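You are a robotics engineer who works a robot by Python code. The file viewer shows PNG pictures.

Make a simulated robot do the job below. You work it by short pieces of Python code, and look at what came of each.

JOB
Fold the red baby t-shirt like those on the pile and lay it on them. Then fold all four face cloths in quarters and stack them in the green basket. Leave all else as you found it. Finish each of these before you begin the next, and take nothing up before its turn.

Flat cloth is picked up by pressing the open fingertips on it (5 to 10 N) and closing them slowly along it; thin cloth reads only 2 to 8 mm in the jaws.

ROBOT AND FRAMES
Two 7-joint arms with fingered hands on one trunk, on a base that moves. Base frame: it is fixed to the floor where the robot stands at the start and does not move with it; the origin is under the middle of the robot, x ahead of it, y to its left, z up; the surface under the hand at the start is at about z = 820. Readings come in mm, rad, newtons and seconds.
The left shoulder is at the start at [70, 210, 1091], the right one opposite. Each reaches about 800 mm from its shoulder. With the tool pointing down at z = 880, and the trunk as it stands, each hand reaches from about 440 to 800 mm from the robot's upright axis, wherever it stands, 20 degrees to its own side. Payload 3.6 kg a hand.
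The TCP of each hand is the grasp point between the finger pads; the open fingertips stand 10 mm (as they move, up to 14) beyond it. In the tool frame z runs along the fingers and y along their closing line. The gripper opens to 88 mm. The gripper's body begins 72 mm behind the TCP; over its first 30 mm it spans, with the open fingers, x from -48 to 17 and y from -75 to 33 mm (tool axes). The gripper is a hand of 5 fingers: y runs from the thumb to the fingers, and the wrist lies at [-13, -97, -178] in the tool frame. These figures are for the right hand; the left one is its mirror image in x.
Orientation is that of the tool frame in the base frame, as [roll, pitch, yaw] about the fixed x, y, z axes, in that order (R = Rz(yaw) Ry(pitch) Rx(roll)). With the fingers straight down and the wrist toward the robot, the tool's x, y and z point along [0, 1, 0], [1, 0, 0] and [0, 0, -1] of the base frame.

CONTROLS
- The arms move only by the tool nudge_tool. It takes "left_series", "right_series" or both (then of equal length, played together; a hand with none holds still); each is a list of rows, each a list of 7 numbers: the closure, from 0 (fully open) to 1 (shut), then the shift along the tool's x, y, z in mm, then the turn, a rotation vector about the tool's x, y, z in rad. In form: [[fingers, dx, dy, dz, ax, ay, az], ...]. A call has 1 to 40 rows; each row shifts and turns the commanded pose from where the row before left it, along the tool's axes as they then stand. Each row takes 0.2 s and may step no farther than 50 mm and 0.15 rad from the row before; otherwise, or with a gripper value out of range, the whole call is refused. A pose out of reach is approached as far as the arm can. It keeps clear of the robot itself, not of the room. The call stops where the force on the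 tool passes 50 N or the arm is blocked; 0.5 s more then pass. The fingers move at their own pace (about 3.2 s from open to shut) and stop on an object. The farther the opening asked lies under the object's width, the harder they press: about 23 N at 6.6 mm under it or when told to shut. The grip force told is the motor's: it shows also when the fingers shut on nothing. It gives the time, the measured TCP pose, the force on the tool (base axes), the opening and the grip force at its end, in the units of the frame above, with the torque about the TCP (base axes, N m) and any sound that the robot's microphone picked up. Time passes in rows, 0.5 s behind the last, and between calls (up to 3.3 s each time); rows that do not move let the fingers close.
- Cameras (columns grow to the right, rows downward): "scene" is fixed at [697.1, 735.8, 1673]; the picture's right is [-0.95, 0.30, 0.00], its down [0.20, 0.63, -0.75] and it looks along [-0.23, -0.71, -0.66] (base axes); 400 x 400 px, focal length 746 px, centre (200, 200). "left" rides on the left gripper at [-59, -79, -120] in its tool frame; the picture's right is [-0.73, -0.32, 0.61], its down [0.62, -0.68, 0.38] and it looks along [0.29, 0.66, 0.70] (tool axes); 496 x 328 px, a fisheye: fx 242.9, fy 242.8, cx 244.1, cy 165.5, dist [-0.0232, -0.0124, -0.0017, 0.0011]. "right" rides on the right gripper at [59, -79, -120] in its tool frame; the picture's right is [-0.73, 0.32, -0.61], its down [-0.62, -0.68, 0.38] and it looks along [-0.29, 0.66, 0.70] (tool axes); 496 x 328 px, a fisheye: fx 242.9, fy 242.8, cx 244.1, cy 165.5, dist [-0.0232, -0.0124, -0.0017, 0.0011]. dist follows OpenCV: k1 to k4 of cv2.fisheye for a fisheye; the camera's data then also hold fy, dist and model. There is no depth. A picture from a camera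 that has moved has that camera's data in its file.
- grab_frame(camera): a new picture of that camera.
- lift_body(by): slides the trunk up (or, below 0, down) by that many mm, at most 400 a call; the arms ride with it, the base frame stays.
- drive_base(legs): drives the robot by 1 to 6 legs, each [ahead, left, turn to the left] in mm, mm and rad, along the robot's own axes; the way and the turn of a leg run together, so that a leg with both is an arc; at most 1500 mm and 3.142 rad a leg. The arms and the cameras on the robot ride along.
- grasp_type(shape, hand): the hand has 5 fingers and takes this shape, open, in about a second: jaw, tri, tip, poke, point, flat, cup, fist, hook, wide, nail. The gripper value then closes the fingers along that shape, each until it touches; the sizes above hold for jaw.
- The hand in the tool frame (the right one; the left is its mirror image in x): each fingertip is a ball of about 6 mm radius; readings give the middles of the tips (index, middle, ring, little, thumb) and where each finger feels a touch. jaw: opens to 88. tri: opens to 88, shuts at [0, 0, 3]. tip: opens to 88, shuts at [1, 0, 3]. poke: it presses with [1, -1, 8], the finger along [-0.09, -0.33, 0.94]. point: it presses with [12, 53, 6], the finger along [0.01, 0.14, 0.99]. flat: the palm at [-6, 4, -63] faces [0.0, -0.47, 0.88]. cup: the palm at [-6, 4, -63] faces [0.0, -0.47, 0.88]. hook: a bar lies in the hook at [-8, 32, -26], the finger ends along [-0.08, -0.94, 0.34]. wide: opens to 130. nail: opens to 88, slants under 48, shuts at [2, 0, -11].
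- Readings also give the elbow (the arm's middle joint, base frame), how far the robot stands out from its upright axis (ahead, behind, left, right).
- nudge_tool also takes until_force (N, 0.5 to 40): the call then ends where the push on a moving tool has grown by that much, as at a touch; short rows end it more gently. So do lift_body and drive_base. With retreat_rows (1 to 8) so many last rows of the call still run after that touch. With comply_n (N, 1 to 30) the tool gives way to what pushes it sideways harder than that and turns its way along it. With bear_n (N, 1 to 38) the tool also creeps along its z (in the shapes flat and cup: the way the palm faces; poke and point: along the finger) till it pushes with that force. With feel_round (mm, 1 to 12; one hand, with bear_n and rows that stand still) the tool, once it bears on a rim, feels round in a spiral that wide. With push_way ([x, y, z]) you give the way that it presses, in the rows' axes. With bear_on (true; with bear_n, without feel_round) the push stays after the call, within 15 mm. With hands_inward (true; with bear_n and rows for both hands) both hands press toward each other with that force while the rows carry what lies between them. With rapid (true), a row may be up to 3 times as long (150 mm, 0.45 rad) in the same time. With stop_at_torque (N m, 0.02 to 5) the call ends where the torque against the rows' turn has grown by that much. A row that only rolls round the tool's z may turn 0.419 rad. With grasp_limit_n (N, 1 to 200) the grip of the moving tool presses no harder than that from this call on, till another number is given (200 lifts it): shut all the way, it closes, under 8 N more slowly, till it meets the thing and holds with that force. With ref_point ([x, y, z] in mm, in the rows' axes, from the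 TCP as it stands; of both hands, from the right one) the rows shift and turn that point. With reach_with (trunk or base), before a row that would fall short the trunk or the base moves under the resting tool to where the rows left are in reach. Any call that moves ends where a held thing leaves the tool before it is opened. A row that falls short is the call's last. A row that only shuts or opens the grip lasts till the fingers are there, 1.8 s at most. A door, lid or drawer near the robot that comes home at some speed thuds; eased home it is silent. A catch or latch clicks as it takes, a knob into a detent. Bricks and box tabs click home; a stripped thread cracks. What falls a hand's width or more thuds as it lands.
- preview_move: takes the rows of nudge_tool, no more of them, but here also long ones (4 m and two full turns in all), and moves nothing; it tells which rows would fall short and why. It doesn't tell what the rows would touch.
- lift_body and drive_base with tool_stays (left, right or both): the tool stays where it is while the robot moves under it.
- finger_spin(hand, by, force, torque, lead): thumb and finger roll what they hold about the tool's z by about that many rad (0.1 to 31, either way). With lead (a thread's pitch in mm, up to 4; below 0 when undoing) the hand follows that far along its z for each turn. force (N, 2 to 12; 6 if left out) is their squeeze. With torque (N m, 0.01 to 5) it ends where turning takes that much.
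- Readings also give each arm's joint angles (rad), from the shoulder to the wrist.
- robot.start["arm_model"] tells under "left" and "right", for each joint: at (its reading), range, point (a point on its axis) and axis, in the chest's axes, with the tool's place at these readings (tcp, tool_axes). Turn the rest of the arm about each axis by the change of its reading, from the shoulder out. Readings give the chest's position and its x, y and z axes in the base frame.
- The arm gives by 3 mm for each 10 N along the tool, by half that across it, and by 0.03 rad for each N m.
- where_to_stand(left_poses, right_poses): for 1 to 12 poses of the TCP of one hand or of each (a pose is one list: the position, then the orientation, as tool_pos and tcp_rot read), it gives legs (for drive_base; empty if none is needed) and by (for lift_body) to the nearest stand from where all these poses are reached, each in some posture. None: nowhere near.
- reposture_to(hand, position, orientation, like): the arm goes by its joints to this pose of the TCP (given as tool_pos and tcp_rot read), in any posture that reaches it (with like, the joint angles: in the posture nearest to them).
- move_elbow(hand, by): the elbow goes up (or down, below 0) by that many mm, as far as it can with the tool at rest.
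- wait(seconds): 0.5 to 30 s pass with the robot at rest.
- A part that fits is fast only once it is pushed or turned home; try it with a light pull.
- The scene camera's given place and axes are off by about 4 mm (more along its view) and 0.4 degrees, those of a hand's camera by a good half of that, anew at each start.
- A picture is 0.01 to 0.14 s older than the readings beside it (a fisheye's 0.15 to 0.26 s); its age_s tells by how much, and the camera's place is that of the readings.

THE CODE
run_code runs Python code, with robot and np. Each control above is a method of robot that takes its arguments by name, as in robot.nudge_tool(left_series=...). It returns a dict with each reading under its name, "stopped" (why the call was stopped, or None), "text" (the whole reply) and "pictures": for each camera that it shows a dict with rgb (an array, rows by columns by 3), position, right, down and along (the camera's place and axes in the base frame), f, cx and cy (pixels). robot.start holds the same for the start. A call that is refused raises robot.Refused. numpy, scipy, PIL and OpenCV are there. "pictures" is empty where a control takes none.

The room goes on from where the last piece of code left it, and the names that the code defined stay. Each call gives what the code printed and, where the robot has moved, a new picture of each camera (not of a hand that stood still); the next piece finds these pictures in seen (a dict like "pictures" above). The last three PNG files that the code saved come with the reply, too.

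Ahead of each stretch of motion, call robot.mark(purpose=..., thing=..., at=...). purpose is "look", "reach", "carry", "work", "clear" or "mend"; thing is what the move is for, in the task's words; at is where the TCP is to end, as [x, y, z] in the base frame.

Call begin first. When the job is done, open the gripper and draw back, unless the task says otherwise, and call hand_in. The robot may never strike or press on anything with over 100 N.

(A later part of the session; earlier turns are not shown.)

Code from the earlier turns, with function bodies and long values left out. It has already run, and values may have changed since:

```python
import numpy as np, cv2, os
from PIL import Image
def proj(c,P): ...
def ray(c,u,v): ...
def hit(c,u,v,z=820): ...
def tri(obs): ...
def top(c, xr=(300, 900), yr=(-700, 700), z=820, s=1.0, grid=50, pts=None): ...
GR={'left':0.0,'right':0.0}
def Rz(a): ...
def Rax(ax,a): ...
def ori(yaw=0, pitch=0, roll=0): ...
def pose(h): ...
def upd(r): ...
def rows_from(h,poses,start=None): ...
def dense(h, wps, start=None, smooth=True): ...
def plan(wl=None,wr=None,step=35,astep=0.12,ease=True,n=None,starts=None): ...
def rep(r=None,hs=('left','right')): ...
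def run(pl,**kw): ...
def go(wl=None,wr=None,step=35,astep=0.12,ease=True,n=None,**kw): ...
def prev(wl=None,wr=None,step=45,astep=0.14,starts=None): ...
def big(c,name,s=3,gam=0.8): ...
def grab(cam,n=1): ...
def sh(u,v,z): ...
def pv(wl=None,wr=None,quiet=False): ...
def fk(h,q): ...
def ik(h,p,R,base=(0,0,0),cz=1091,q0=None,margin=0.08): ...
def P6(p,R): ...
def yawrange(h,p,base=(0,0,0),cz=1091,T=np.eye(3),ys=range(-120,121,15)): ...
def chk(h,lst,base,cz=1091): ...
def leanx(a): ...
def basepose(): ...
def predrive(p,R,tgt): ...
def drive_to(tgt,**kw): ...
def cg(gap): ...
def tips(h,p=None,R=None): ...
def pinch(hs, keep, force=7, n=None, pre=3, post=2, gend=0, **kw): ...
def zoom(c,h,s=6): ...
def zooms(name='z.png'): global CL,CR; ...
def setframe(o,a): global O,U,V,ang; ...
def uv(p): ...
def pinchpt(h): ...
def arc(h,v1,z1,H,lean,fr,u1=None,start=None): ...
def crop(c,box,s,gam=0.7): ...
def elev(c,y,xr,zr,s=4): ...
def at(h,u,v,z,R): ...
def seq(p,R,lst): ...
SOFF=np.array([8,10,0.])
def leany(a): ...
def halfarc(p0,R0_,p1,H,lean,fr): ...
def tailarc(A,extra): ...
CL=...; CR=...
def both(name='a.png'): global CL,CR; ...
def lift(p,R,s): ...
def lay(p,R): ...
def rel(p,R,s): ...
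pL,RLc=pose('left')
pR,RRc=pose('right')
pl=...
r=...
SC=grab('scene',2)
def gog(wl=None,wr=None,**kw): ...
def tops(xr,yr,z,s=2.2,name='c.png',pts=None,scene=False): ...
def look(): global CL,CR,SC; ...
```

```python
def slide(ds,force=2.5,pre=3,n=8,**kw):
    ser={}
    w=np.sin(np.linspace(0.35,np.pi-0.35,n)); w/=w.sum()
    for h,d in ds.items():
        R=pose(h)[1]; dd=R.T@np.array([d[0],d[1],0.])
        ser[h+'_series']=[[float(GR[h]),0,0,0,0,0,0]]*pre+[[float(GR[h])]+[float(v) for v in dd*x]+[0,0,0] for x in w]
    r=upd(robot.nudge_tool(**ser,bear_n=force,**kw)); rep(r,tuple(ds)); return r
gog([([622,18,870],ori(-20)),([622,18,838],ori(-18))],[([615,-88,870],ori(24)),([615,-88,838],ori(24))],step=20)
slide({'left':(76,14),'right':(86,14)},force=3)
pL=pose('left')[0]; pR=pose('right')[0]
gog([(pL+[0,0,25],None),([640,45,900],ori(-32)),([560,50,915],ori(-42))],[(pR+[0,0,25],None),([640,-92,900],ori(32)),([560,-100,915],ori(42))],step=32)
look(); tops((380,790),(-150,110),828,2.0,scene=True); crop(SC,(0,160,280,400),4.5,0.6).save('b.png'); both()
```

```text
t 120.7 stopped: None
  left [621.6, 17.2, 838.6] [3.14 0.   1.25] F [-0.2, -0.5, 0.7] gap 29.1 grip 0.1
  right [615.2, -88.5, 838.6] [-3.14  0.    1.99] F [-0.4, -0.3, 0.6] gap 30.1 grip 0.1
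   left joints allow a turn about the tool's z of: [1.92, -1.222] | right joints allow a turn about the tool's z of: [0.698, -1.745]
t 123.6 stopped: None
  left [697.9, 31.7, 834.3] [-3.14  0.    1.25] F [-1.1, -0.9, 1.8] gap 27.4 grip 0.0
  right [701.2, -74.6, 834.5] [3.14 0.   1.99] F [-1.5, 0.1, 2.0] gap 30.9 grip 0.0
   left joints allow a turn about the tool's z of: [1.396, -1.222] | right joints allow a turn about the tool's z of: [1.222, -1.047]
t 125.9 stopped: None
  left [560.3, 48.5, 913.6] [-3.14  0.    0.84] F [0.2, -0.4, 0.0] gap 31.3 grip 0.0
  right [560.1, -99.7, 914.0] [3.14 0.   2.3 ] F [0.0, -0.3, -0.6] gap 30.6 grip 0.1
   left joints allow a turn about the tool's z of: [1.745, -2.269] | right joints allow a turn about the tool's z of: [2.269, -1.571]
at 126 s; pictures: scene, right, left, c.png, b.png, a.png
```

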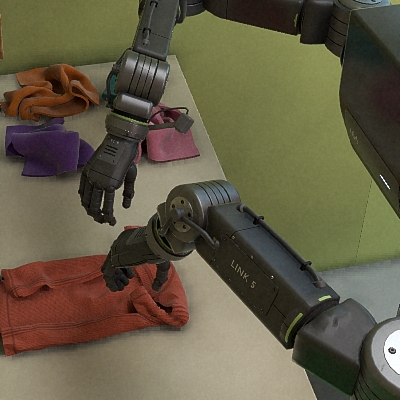

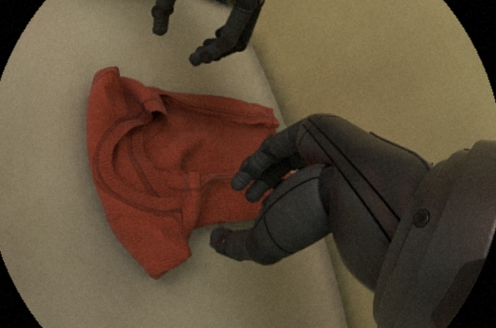

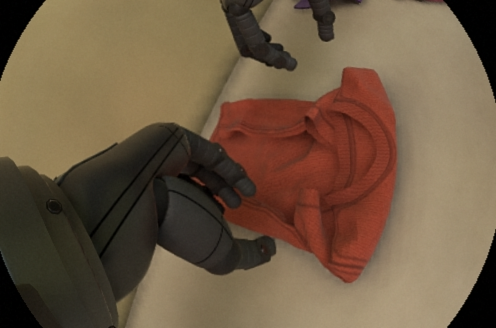

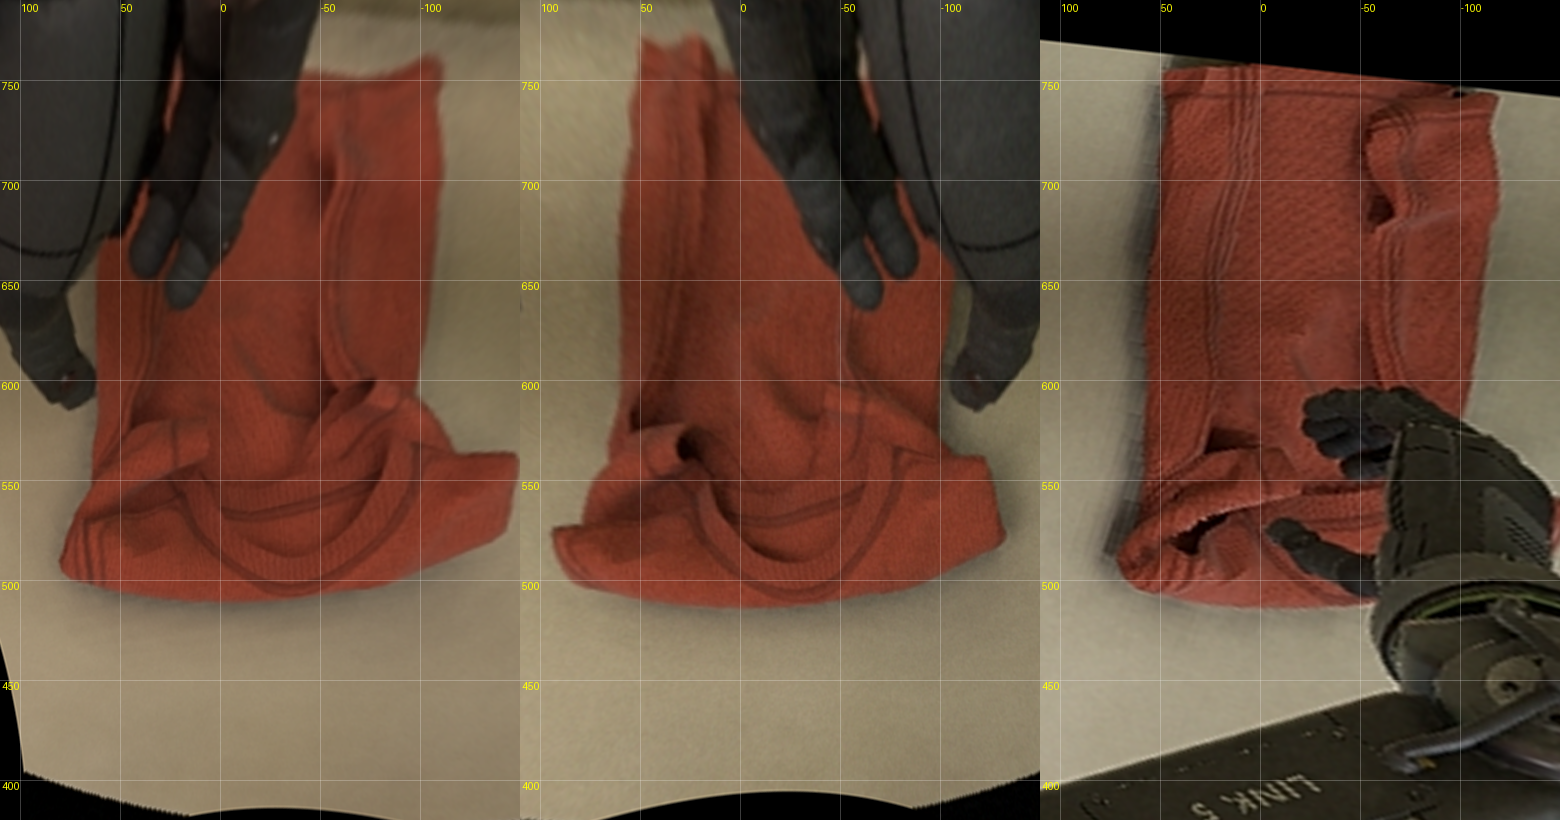

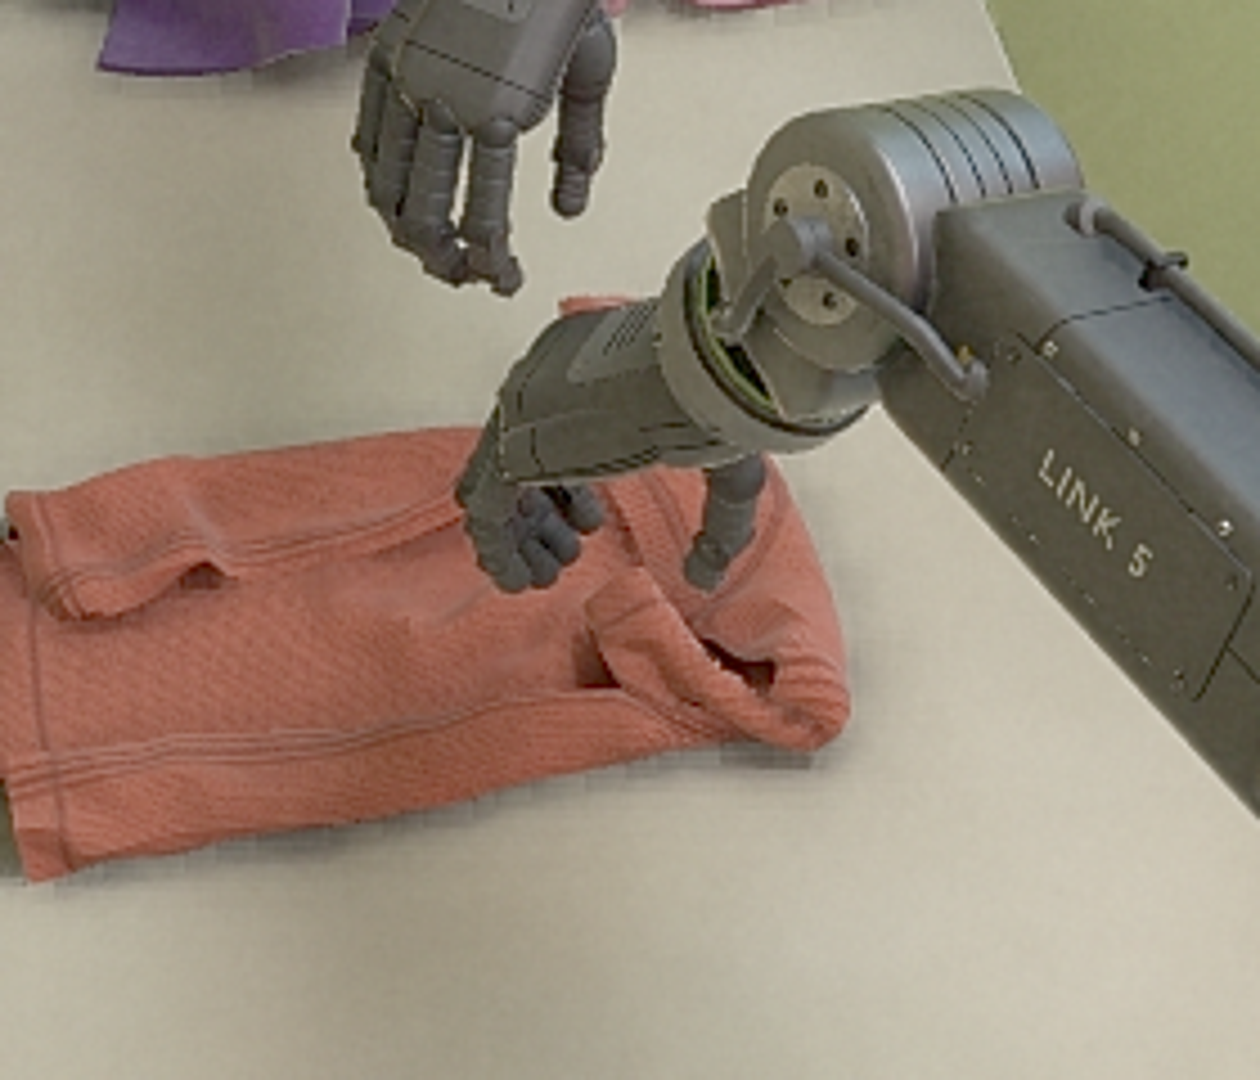

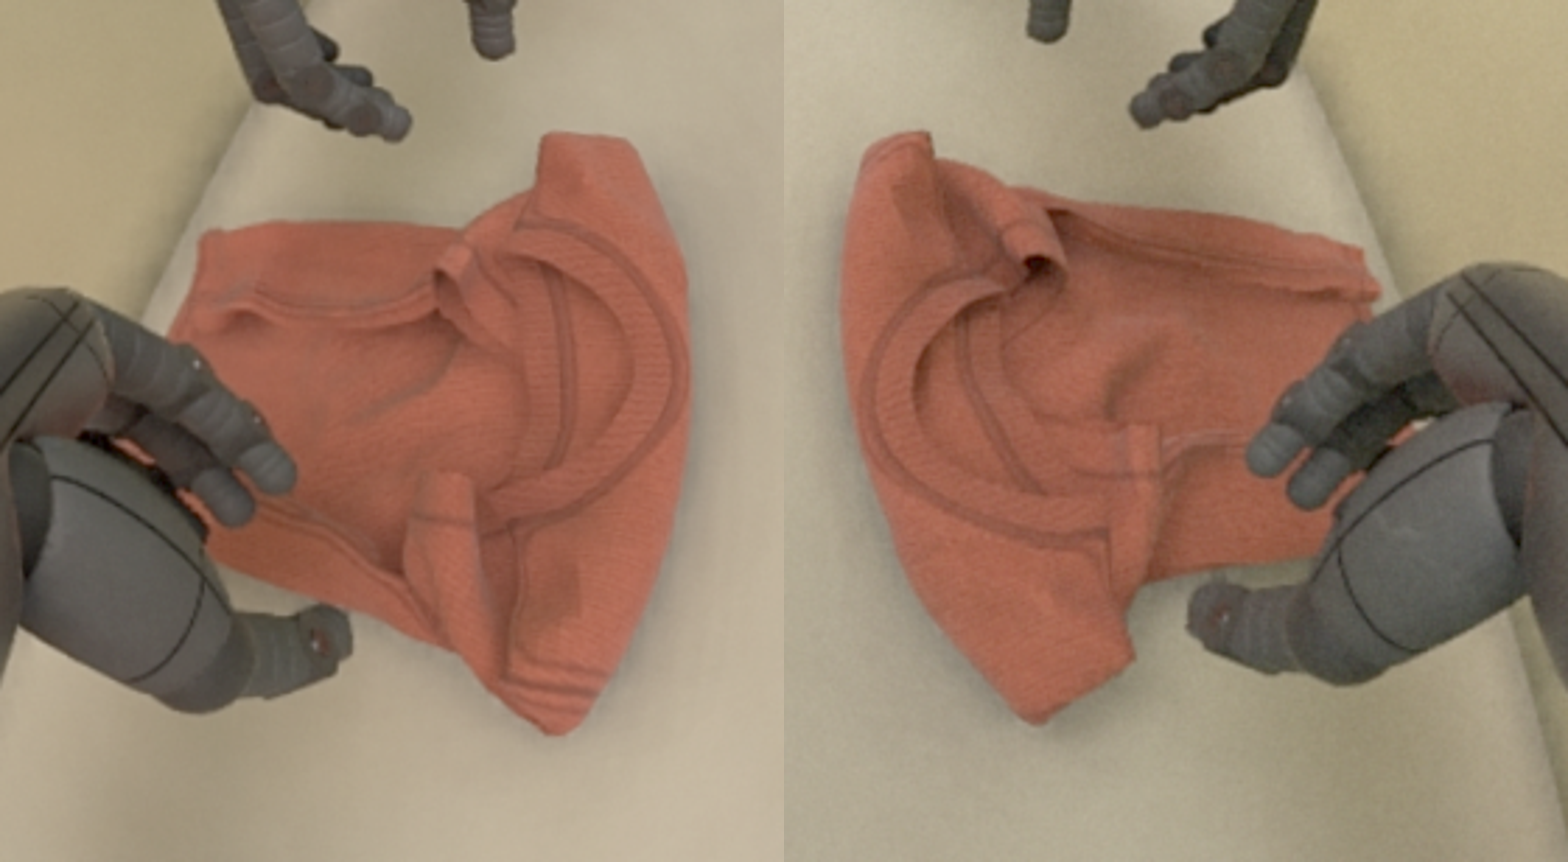

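```python
Rs=ori(30,-10); Re=ori(52,-8)
def fing(p,R,off): return np.array(p,float)-R@np.array(off,float)
offm=[-9,38,3]
a0=fing([574,-22,832],Rs,offm); a1=fing([500,-24,831],ori(40,-9),offm); a2=fing([420,-26,831],Re,offm)
wl=[([680,10,900],ori(-35)),([700,0,870],ori(-35)),([700,0,833],ori(-35))]
wr=[(a0+[0,-30,60],ori(34,-6),cg(64)),(a0+[0,0,35],Rs),(a0,Rs)]
print(pv(wl+[wl[-1]]*2,wr+[(a1,ori(40,-9)),(a2,Re)]))
print(a0,a2)
```

```text
every row is in reach
every row is in reach
[537.54214699 -32.65664641 841.55305401] [389.99749756 -49.78302873 839.25938204]
at 126 s; pictures: scene
```

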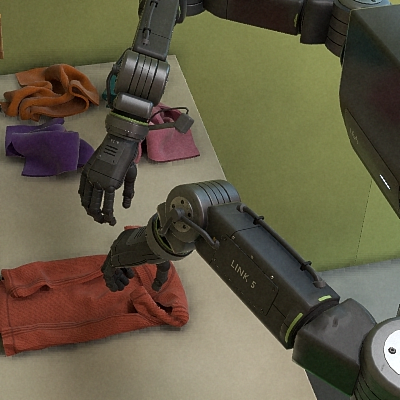

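```python
Rs=ori(30,-14); Rm=ori(40,-11); Re=ori(52,-8)
a0=fing([574,-22,832],Rs,offm); a1=fing([500,-24,831],Rm,offm); a2=fing([422,-26,831],Re,offm)
wl=[([680,12,900],ori(-45)),([702,2,870],ori(-45)),([702,2,831],ori(-45))]
wr=[(a0+[0,-30,60],ori(34,-8),cg(64)),(a0+[0,0,35],Rs),(a0,Rs)]
robot.mark(purpose='mend',thing='red t-shirt, uncurl the collar',at=[float(v) for v in a2])
gog(wl,wr,step=26)
both()
```

```text
t 128.1 stopped: None
  left [702.5, 2.6, 832.5] [-3.14 -0.    0.78] F [-0.1, -0.7, 2.3] gap 31.3 grip 0.1
  right [537.1, -32.2, 844.6] [-2.89 -0.    2.1 ] F [0.0, 0.0, 0.4] gap 63.8 grip 0.0
   left joints allow a turn about the tool's z of: [0.873, -1.92] | right joints allow a turn about the tool's z of: [1.571, -1.571]
at 128 s; pictures: scene, right, left, a.png
```

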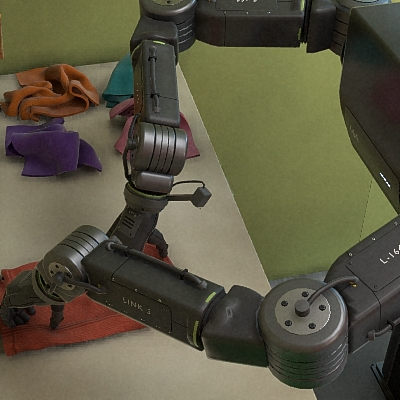

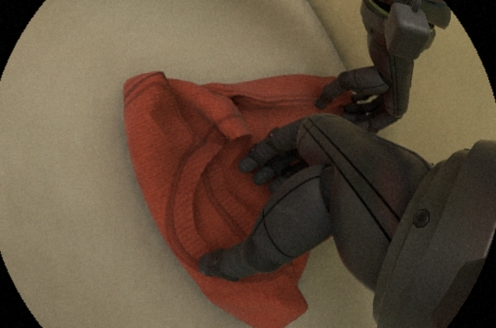

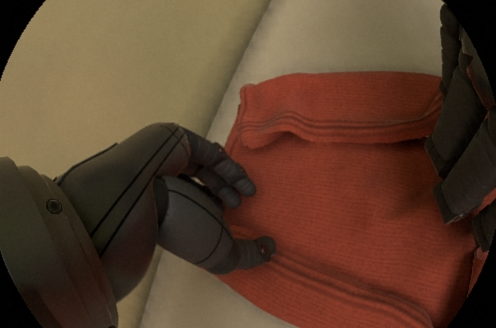

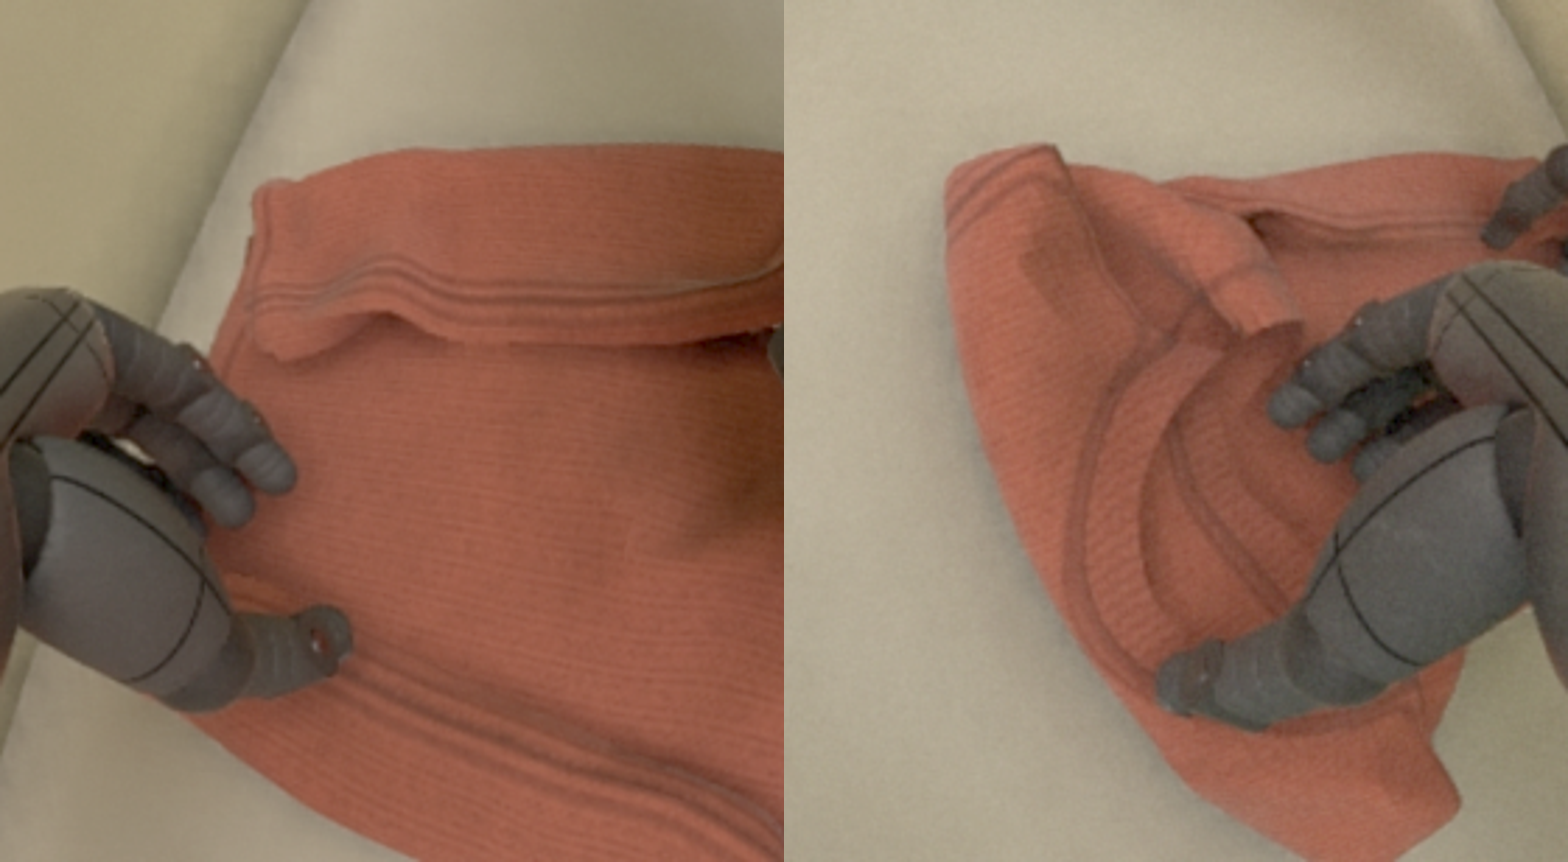

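```python
a0b=fing([562,-22,830],Rs,offm); a1=fing([500,-24,830.5],Rm,offm); a2=fing([422,-26,831],Re,offm)
gog(None,[(a0b,Rs),(a1,Rm),(a2,Re)],step=14)
look(); both(); crop(SC,(0,160,280,400),4.5,0.6).save('b.png')
```

```text
t 131.2 stopped: None
  right [392.2, -49.8, 838.4] [-3.    0.    2.47] F [-0.6, 0.3, 0.0] gap 63.8 grip 0.0
   right joints allow a turn about the tool's z of: [2.269, -2.967]
at 131 s; pictures: scene, right, a.png, b.png
```

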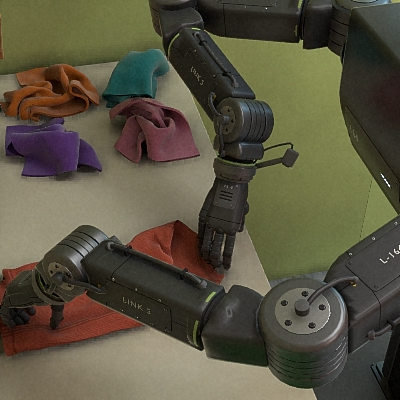

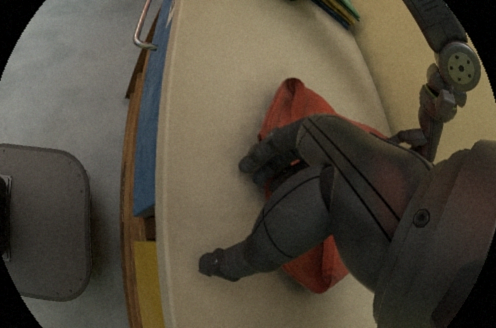

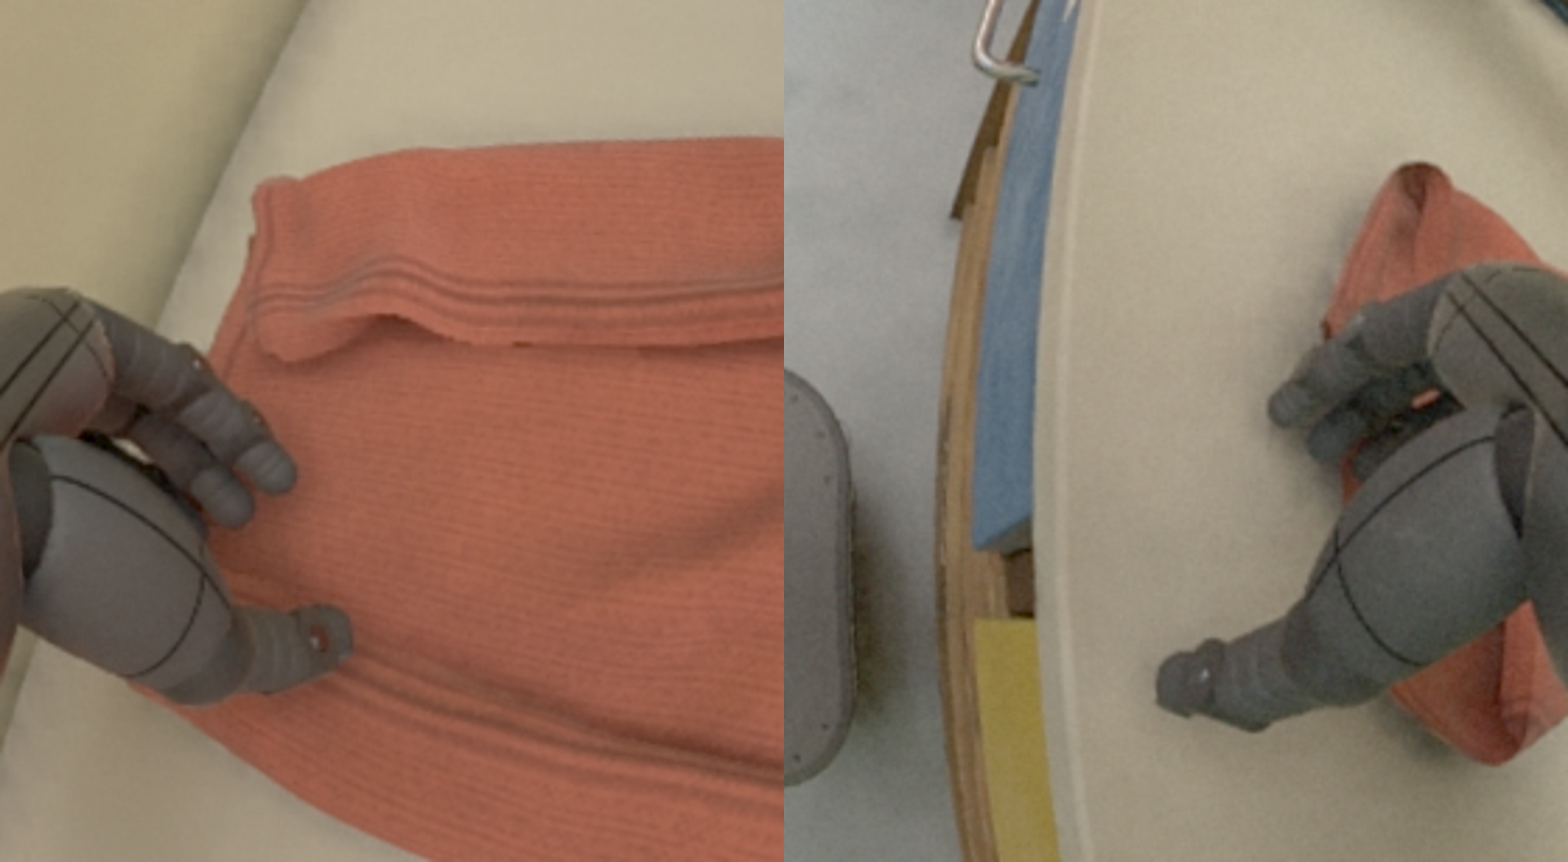

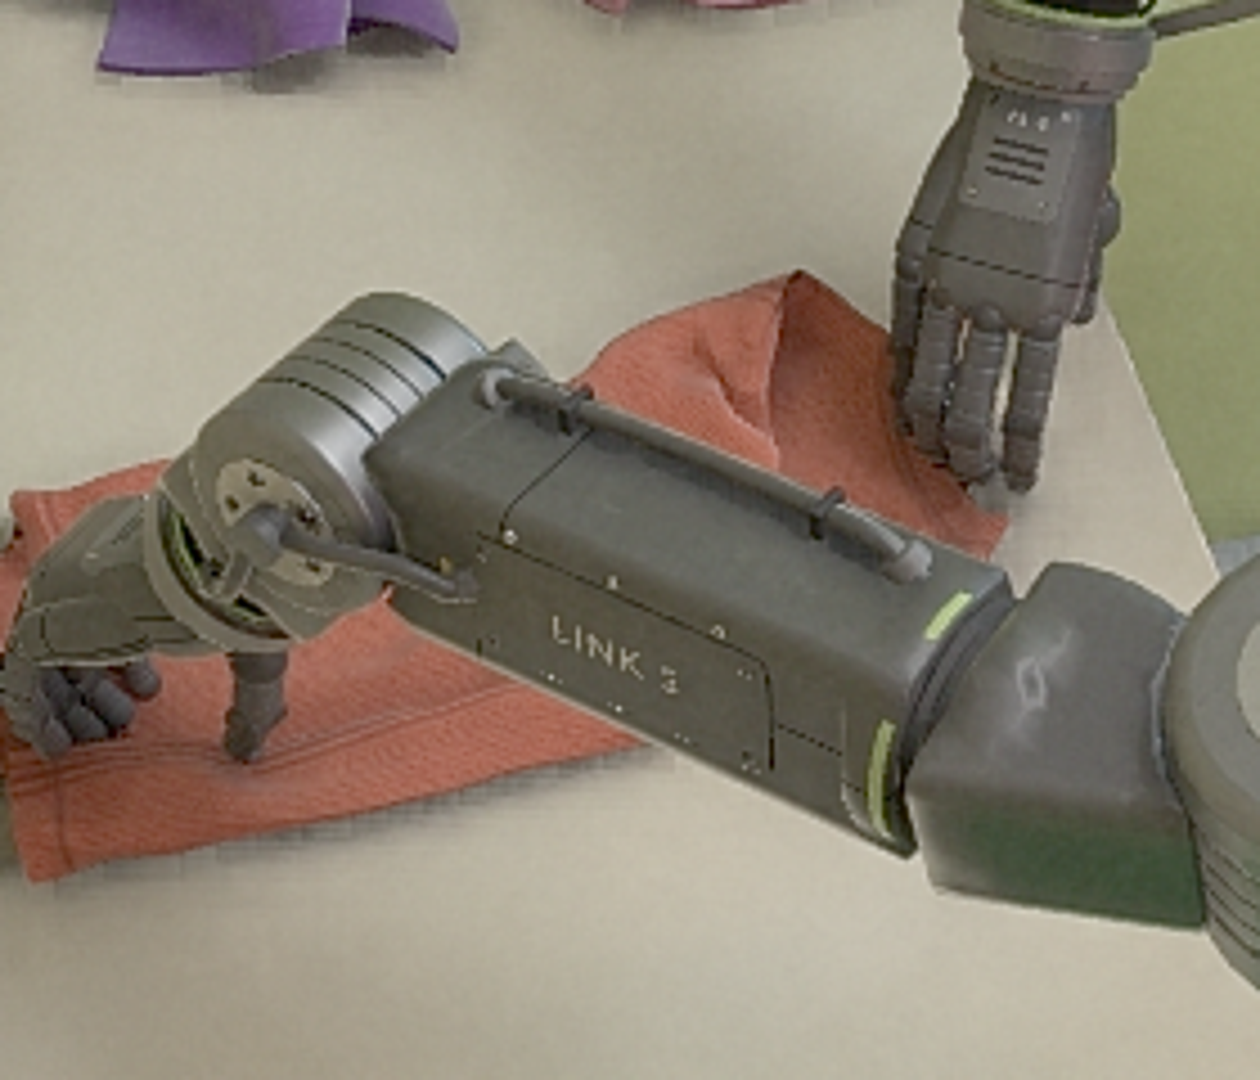

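```python
pL=pose('left')[0]; pR=pose('right')[0]
robot.mark(purpose='mend',thing='red t-shirt, sleeves',at=[520,50,845])
gog([(pL+[0,0,30],None),([640,70,900],ori(-60)),([545,100,915],ori(-75))],[(pR+[0,0,30],None),([450,-105,905],ori(64),cg(40)),([540,-140,915],ori(75),cg(30))],step=32)
look(); tops((380,790),(-160,110),828,1.9,scene=True); crop(SC,(0,160,280,400),4.5,0.6).save('b.png'); both()
```

```text
t 133.5 stopped: None
  left [544.0, 99.7, 913.8] [-3.14 -0.    0.26] F [0.5, -0.4, 0.6] gap 29.6 grip 0.0
  right [540.7, -139.5, 915.0] [-3.14  0.    2.88] F [-0.7, -0.5, -0.3] gap 28.7 grip 0.1
   left joints allow a turn about the tool's z of: [1.396, -2.967] | right joints allow a turn about the tool's z of: [2.967, -1.222]
at 134 s; pictures: scene, right, left, c.png, b.png, a.png
```

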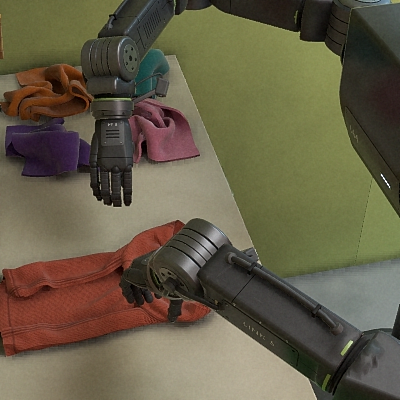

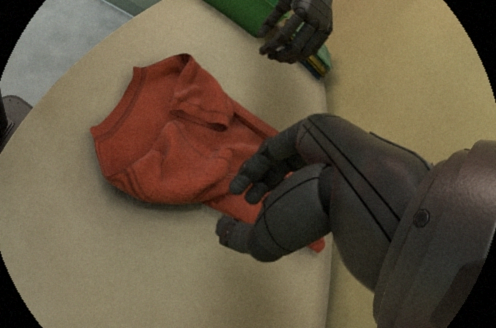

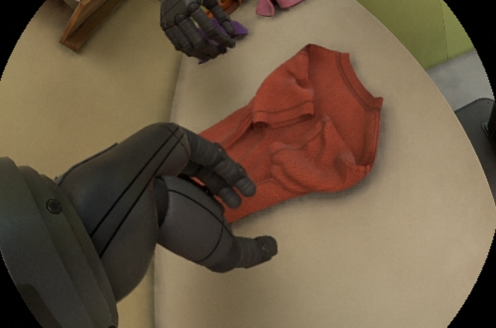

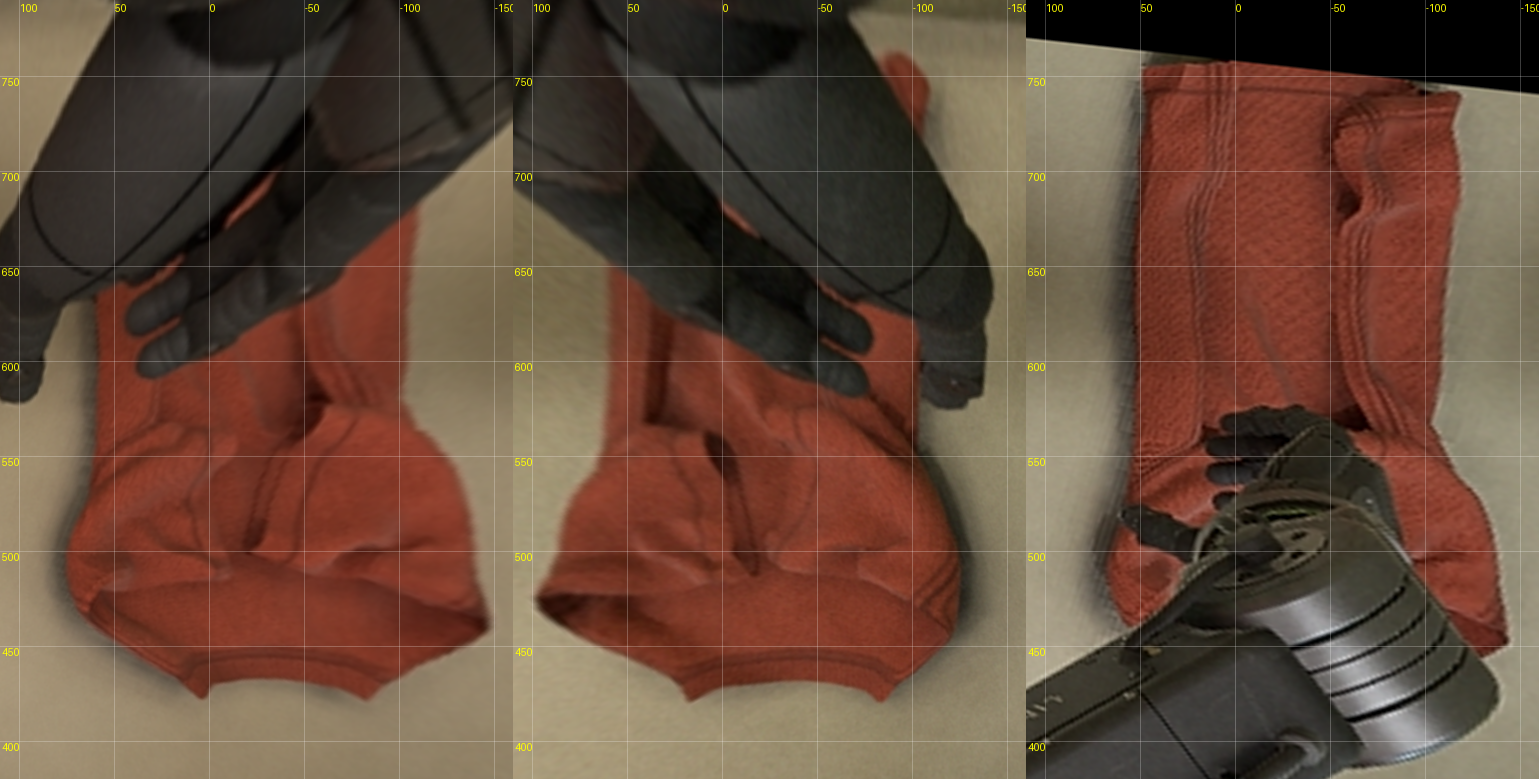

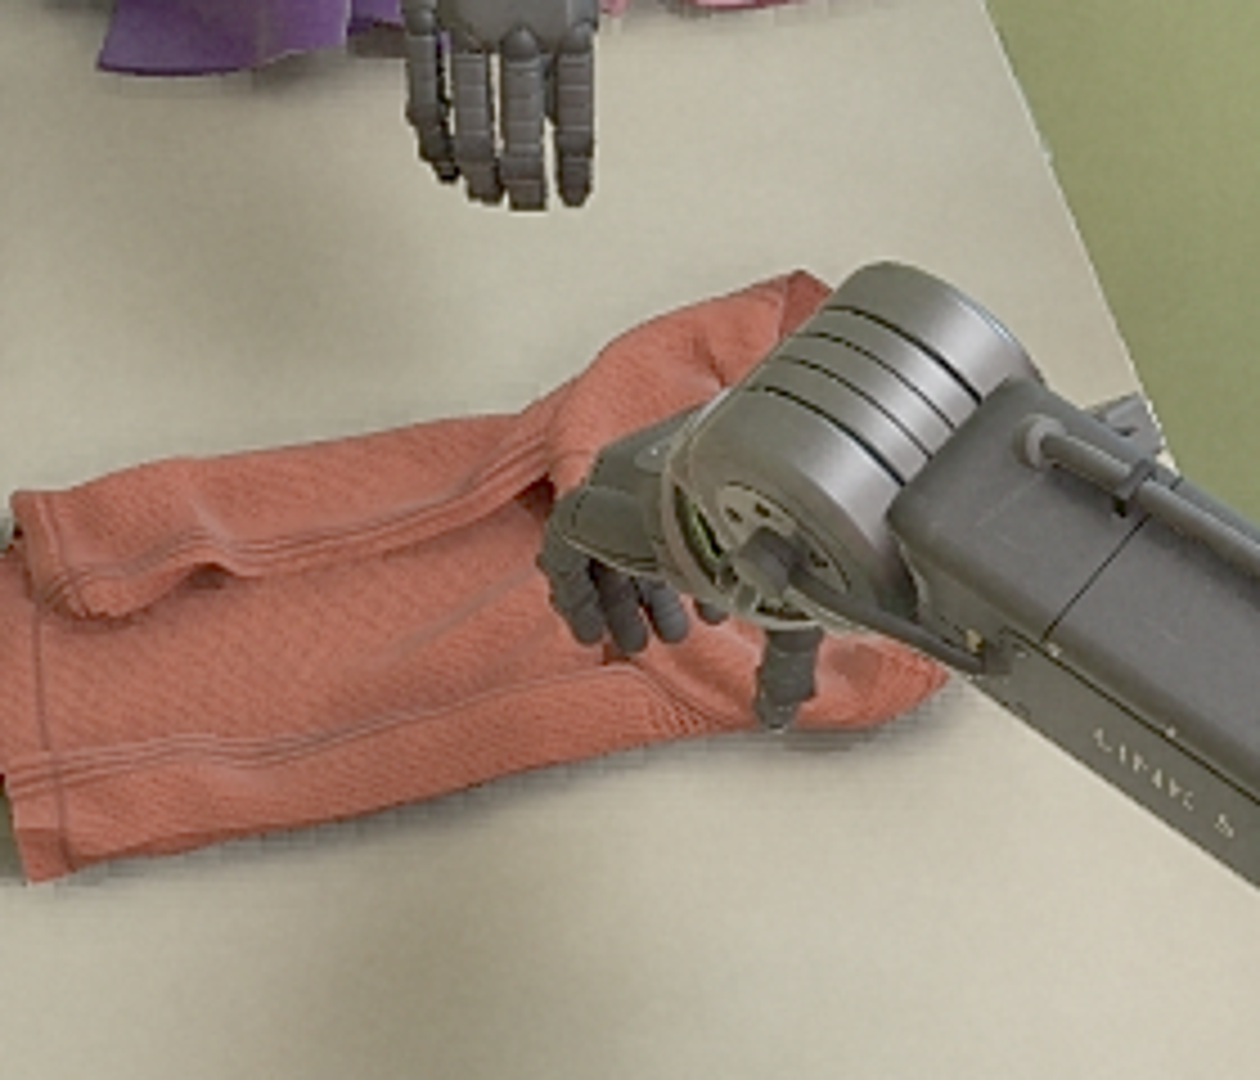

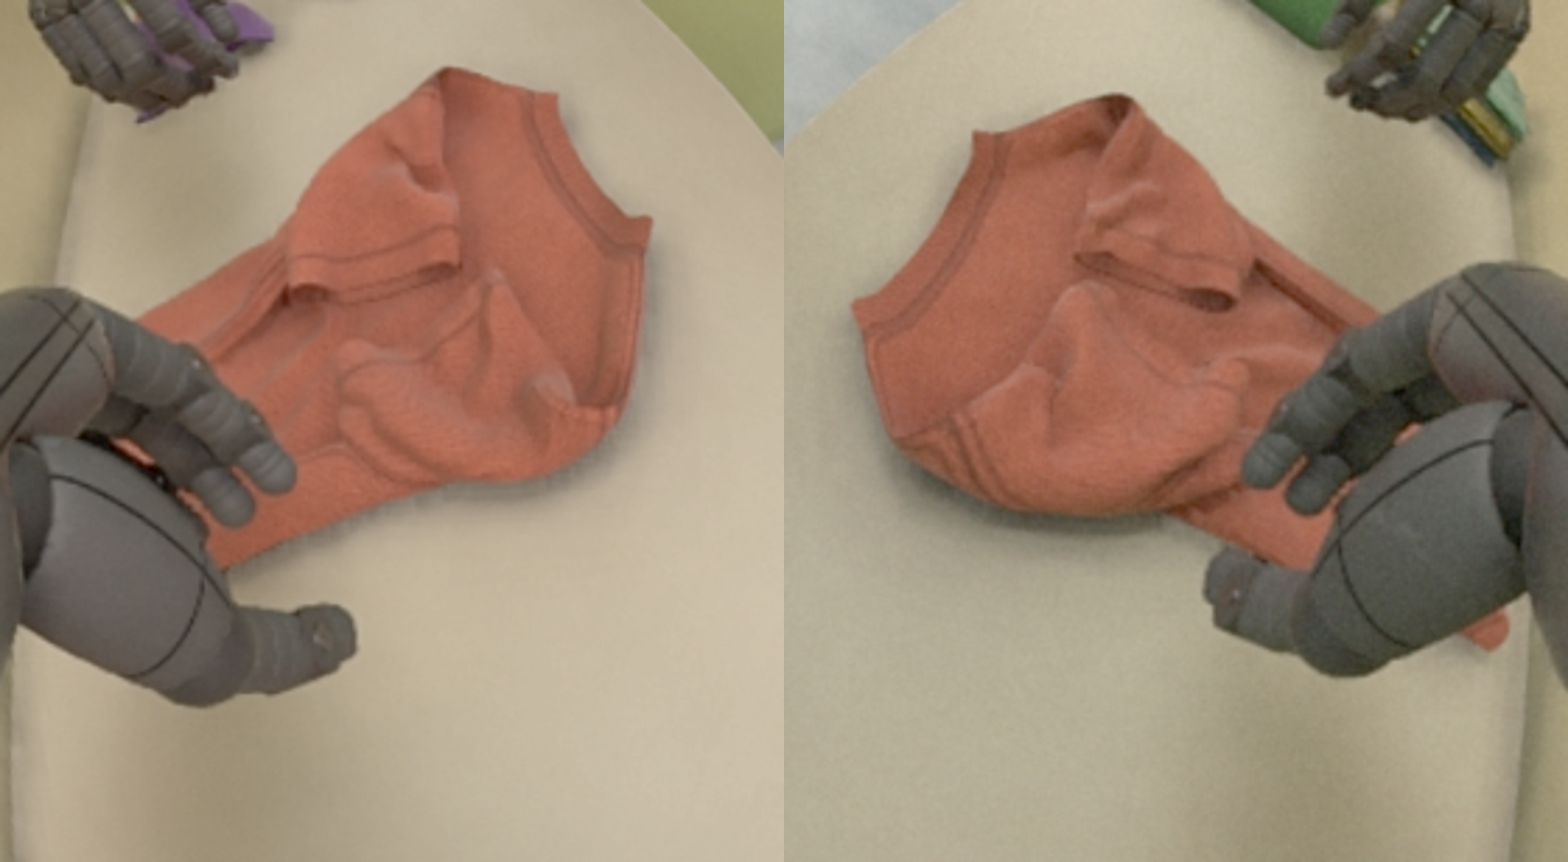

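```python
def T2(a,b):
    p,e=tri([(CL,150+a[0]/2.8,20+a[1]/2.8),(CR,66+(b[0]-784)/2.8,20+b[1]/2.8)]); return p.round(),e[0]
for nm,a,b in (('R upper',(457,262),(1075,285)),('R lower',(292,292),(1240,352)),('L upper',(497,272),(1078,258)),('L lower',(342,348),(1232,305)),('neck L',(651,217),(975,131)),('neck R',(557,94),(852,300)),('sh L',(615,410),(1125,95)),('sh R',(447,68),(895,440))):
    print(nm,*T2(a,b))
```

```text
R upper [497. -26. 824.] 3.2
R lower [563. -35. 848.] 2.2
L upper [488. -13. 823.] 1.7
L lower [556.  -6. 837.] 1.4
neck L [424.   9. 835.] 0.0
neck R [421. -83. 827.] 0.5
sh L [470.  73. 844.] 1.7
sh R [ 458. -125.  841.] 0.8
at 134 s; pictures: none, as the robot has not moved
```

```python
def close_rows(h,keep,dz=0.0,n=None,post=2):
    p,R=pose(h); g0=88*(1-GR[h]); n=n or max(2,int(g0/4.5)); out=[]
    for i in range(1,n+1):
        out.append((p+R[:,1]*keep*max(g0-5,0)/2*i/n+np.array([0,0,dz*i/n]),R,min(1,cg(g0*(1-i/n)))))
    return out+[out[-1]]*post
RRs=ori(82,-4)
pr=np.array([520,-43,834.])
gog(None,[(pr+[5,-25,45],RRs,cg(28)),(pr+[0,0,20],RRs),(pr,RRs)],step=22)
r=run({'right':close_rows('right',-0.8)},grasp_limit_n=16)
both()
```

```text
t 135.7 stopped: None
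  right [519.7, -42.3, 834.4] [-3.07 -0.    3.  ] F [-0.7, 0.0, 0.5] gap 27.5 grip 0.0
   right joints allow a turn about the tool's z of: [2.793, -1.396]
t 137.5 stopped: stopped in row 8 (right hand): the held thing left the tool; the commanded pose is now the measured one
  right [519.0, -51.1, 835.3] [-3.07 -0.    3.  ] F [-0.5, -0.4, 0.2] gap 2.4 grip 0.1
   left_mean force: [0.07, -0.39, 0.14] | right_mean force: [-0.41, -0.1, -0.01] | right joints allow a turn about the tool's z of: [2.793, -1.396] | stopped in row 8 (right hand): the held thing left the tool; the commanded pose is now the measured one
at 138 s; pictures: scene, right, a.png
```

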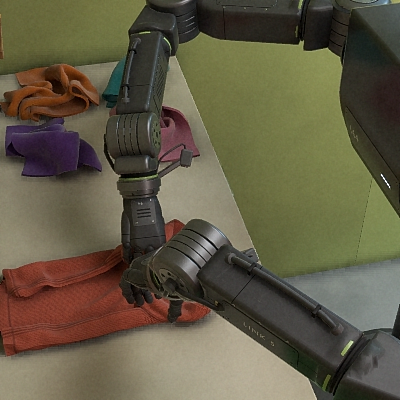

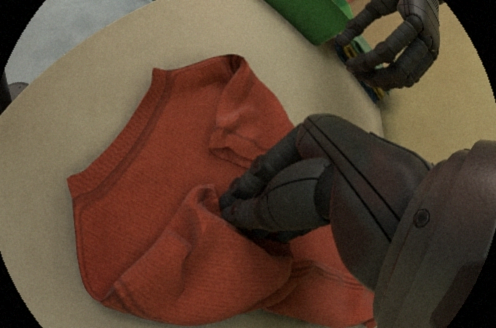

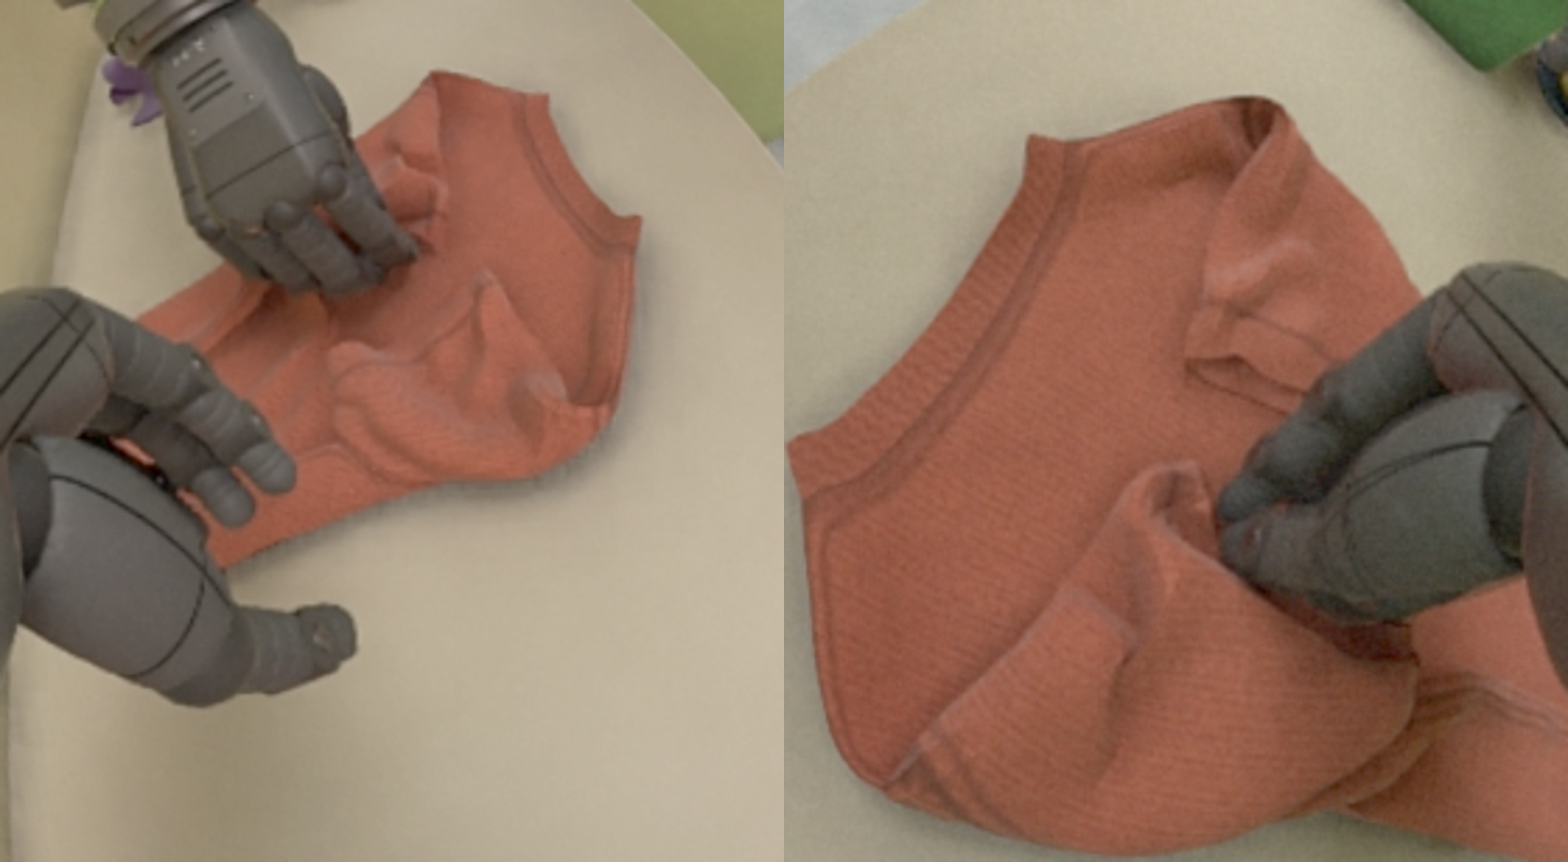

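```python
RRs=ori(82,4)
p0=pose('right')[0]
pr=np.array([520,-56,852.])
run({'right':[(p0+[0,2,6],ori(82,-2),cg(30)),(p0+[0,2,14],ori(82,0),cg(30)),(p0+[0,0,20],ori(82,2),cg(30)),(pr+[0,1,3],RRs,cg(30)),(pr,RRs,cg(30))]})
look(); both(); tops((420,620),(-150,60),832,3.5,pts=tips('right'))
```

```text
t 140.2 stopped: None
  right [520.1, -56.1, 852.4] [3.07 0.   3.  ] F [-0.1, 0.2, -0.2] gap 28.4 grip 0.0
   right joints allow a turn about the tool's z of: [3.491, -1.571]
at 140 s; pictures: scene, right, a.png, c.png
```

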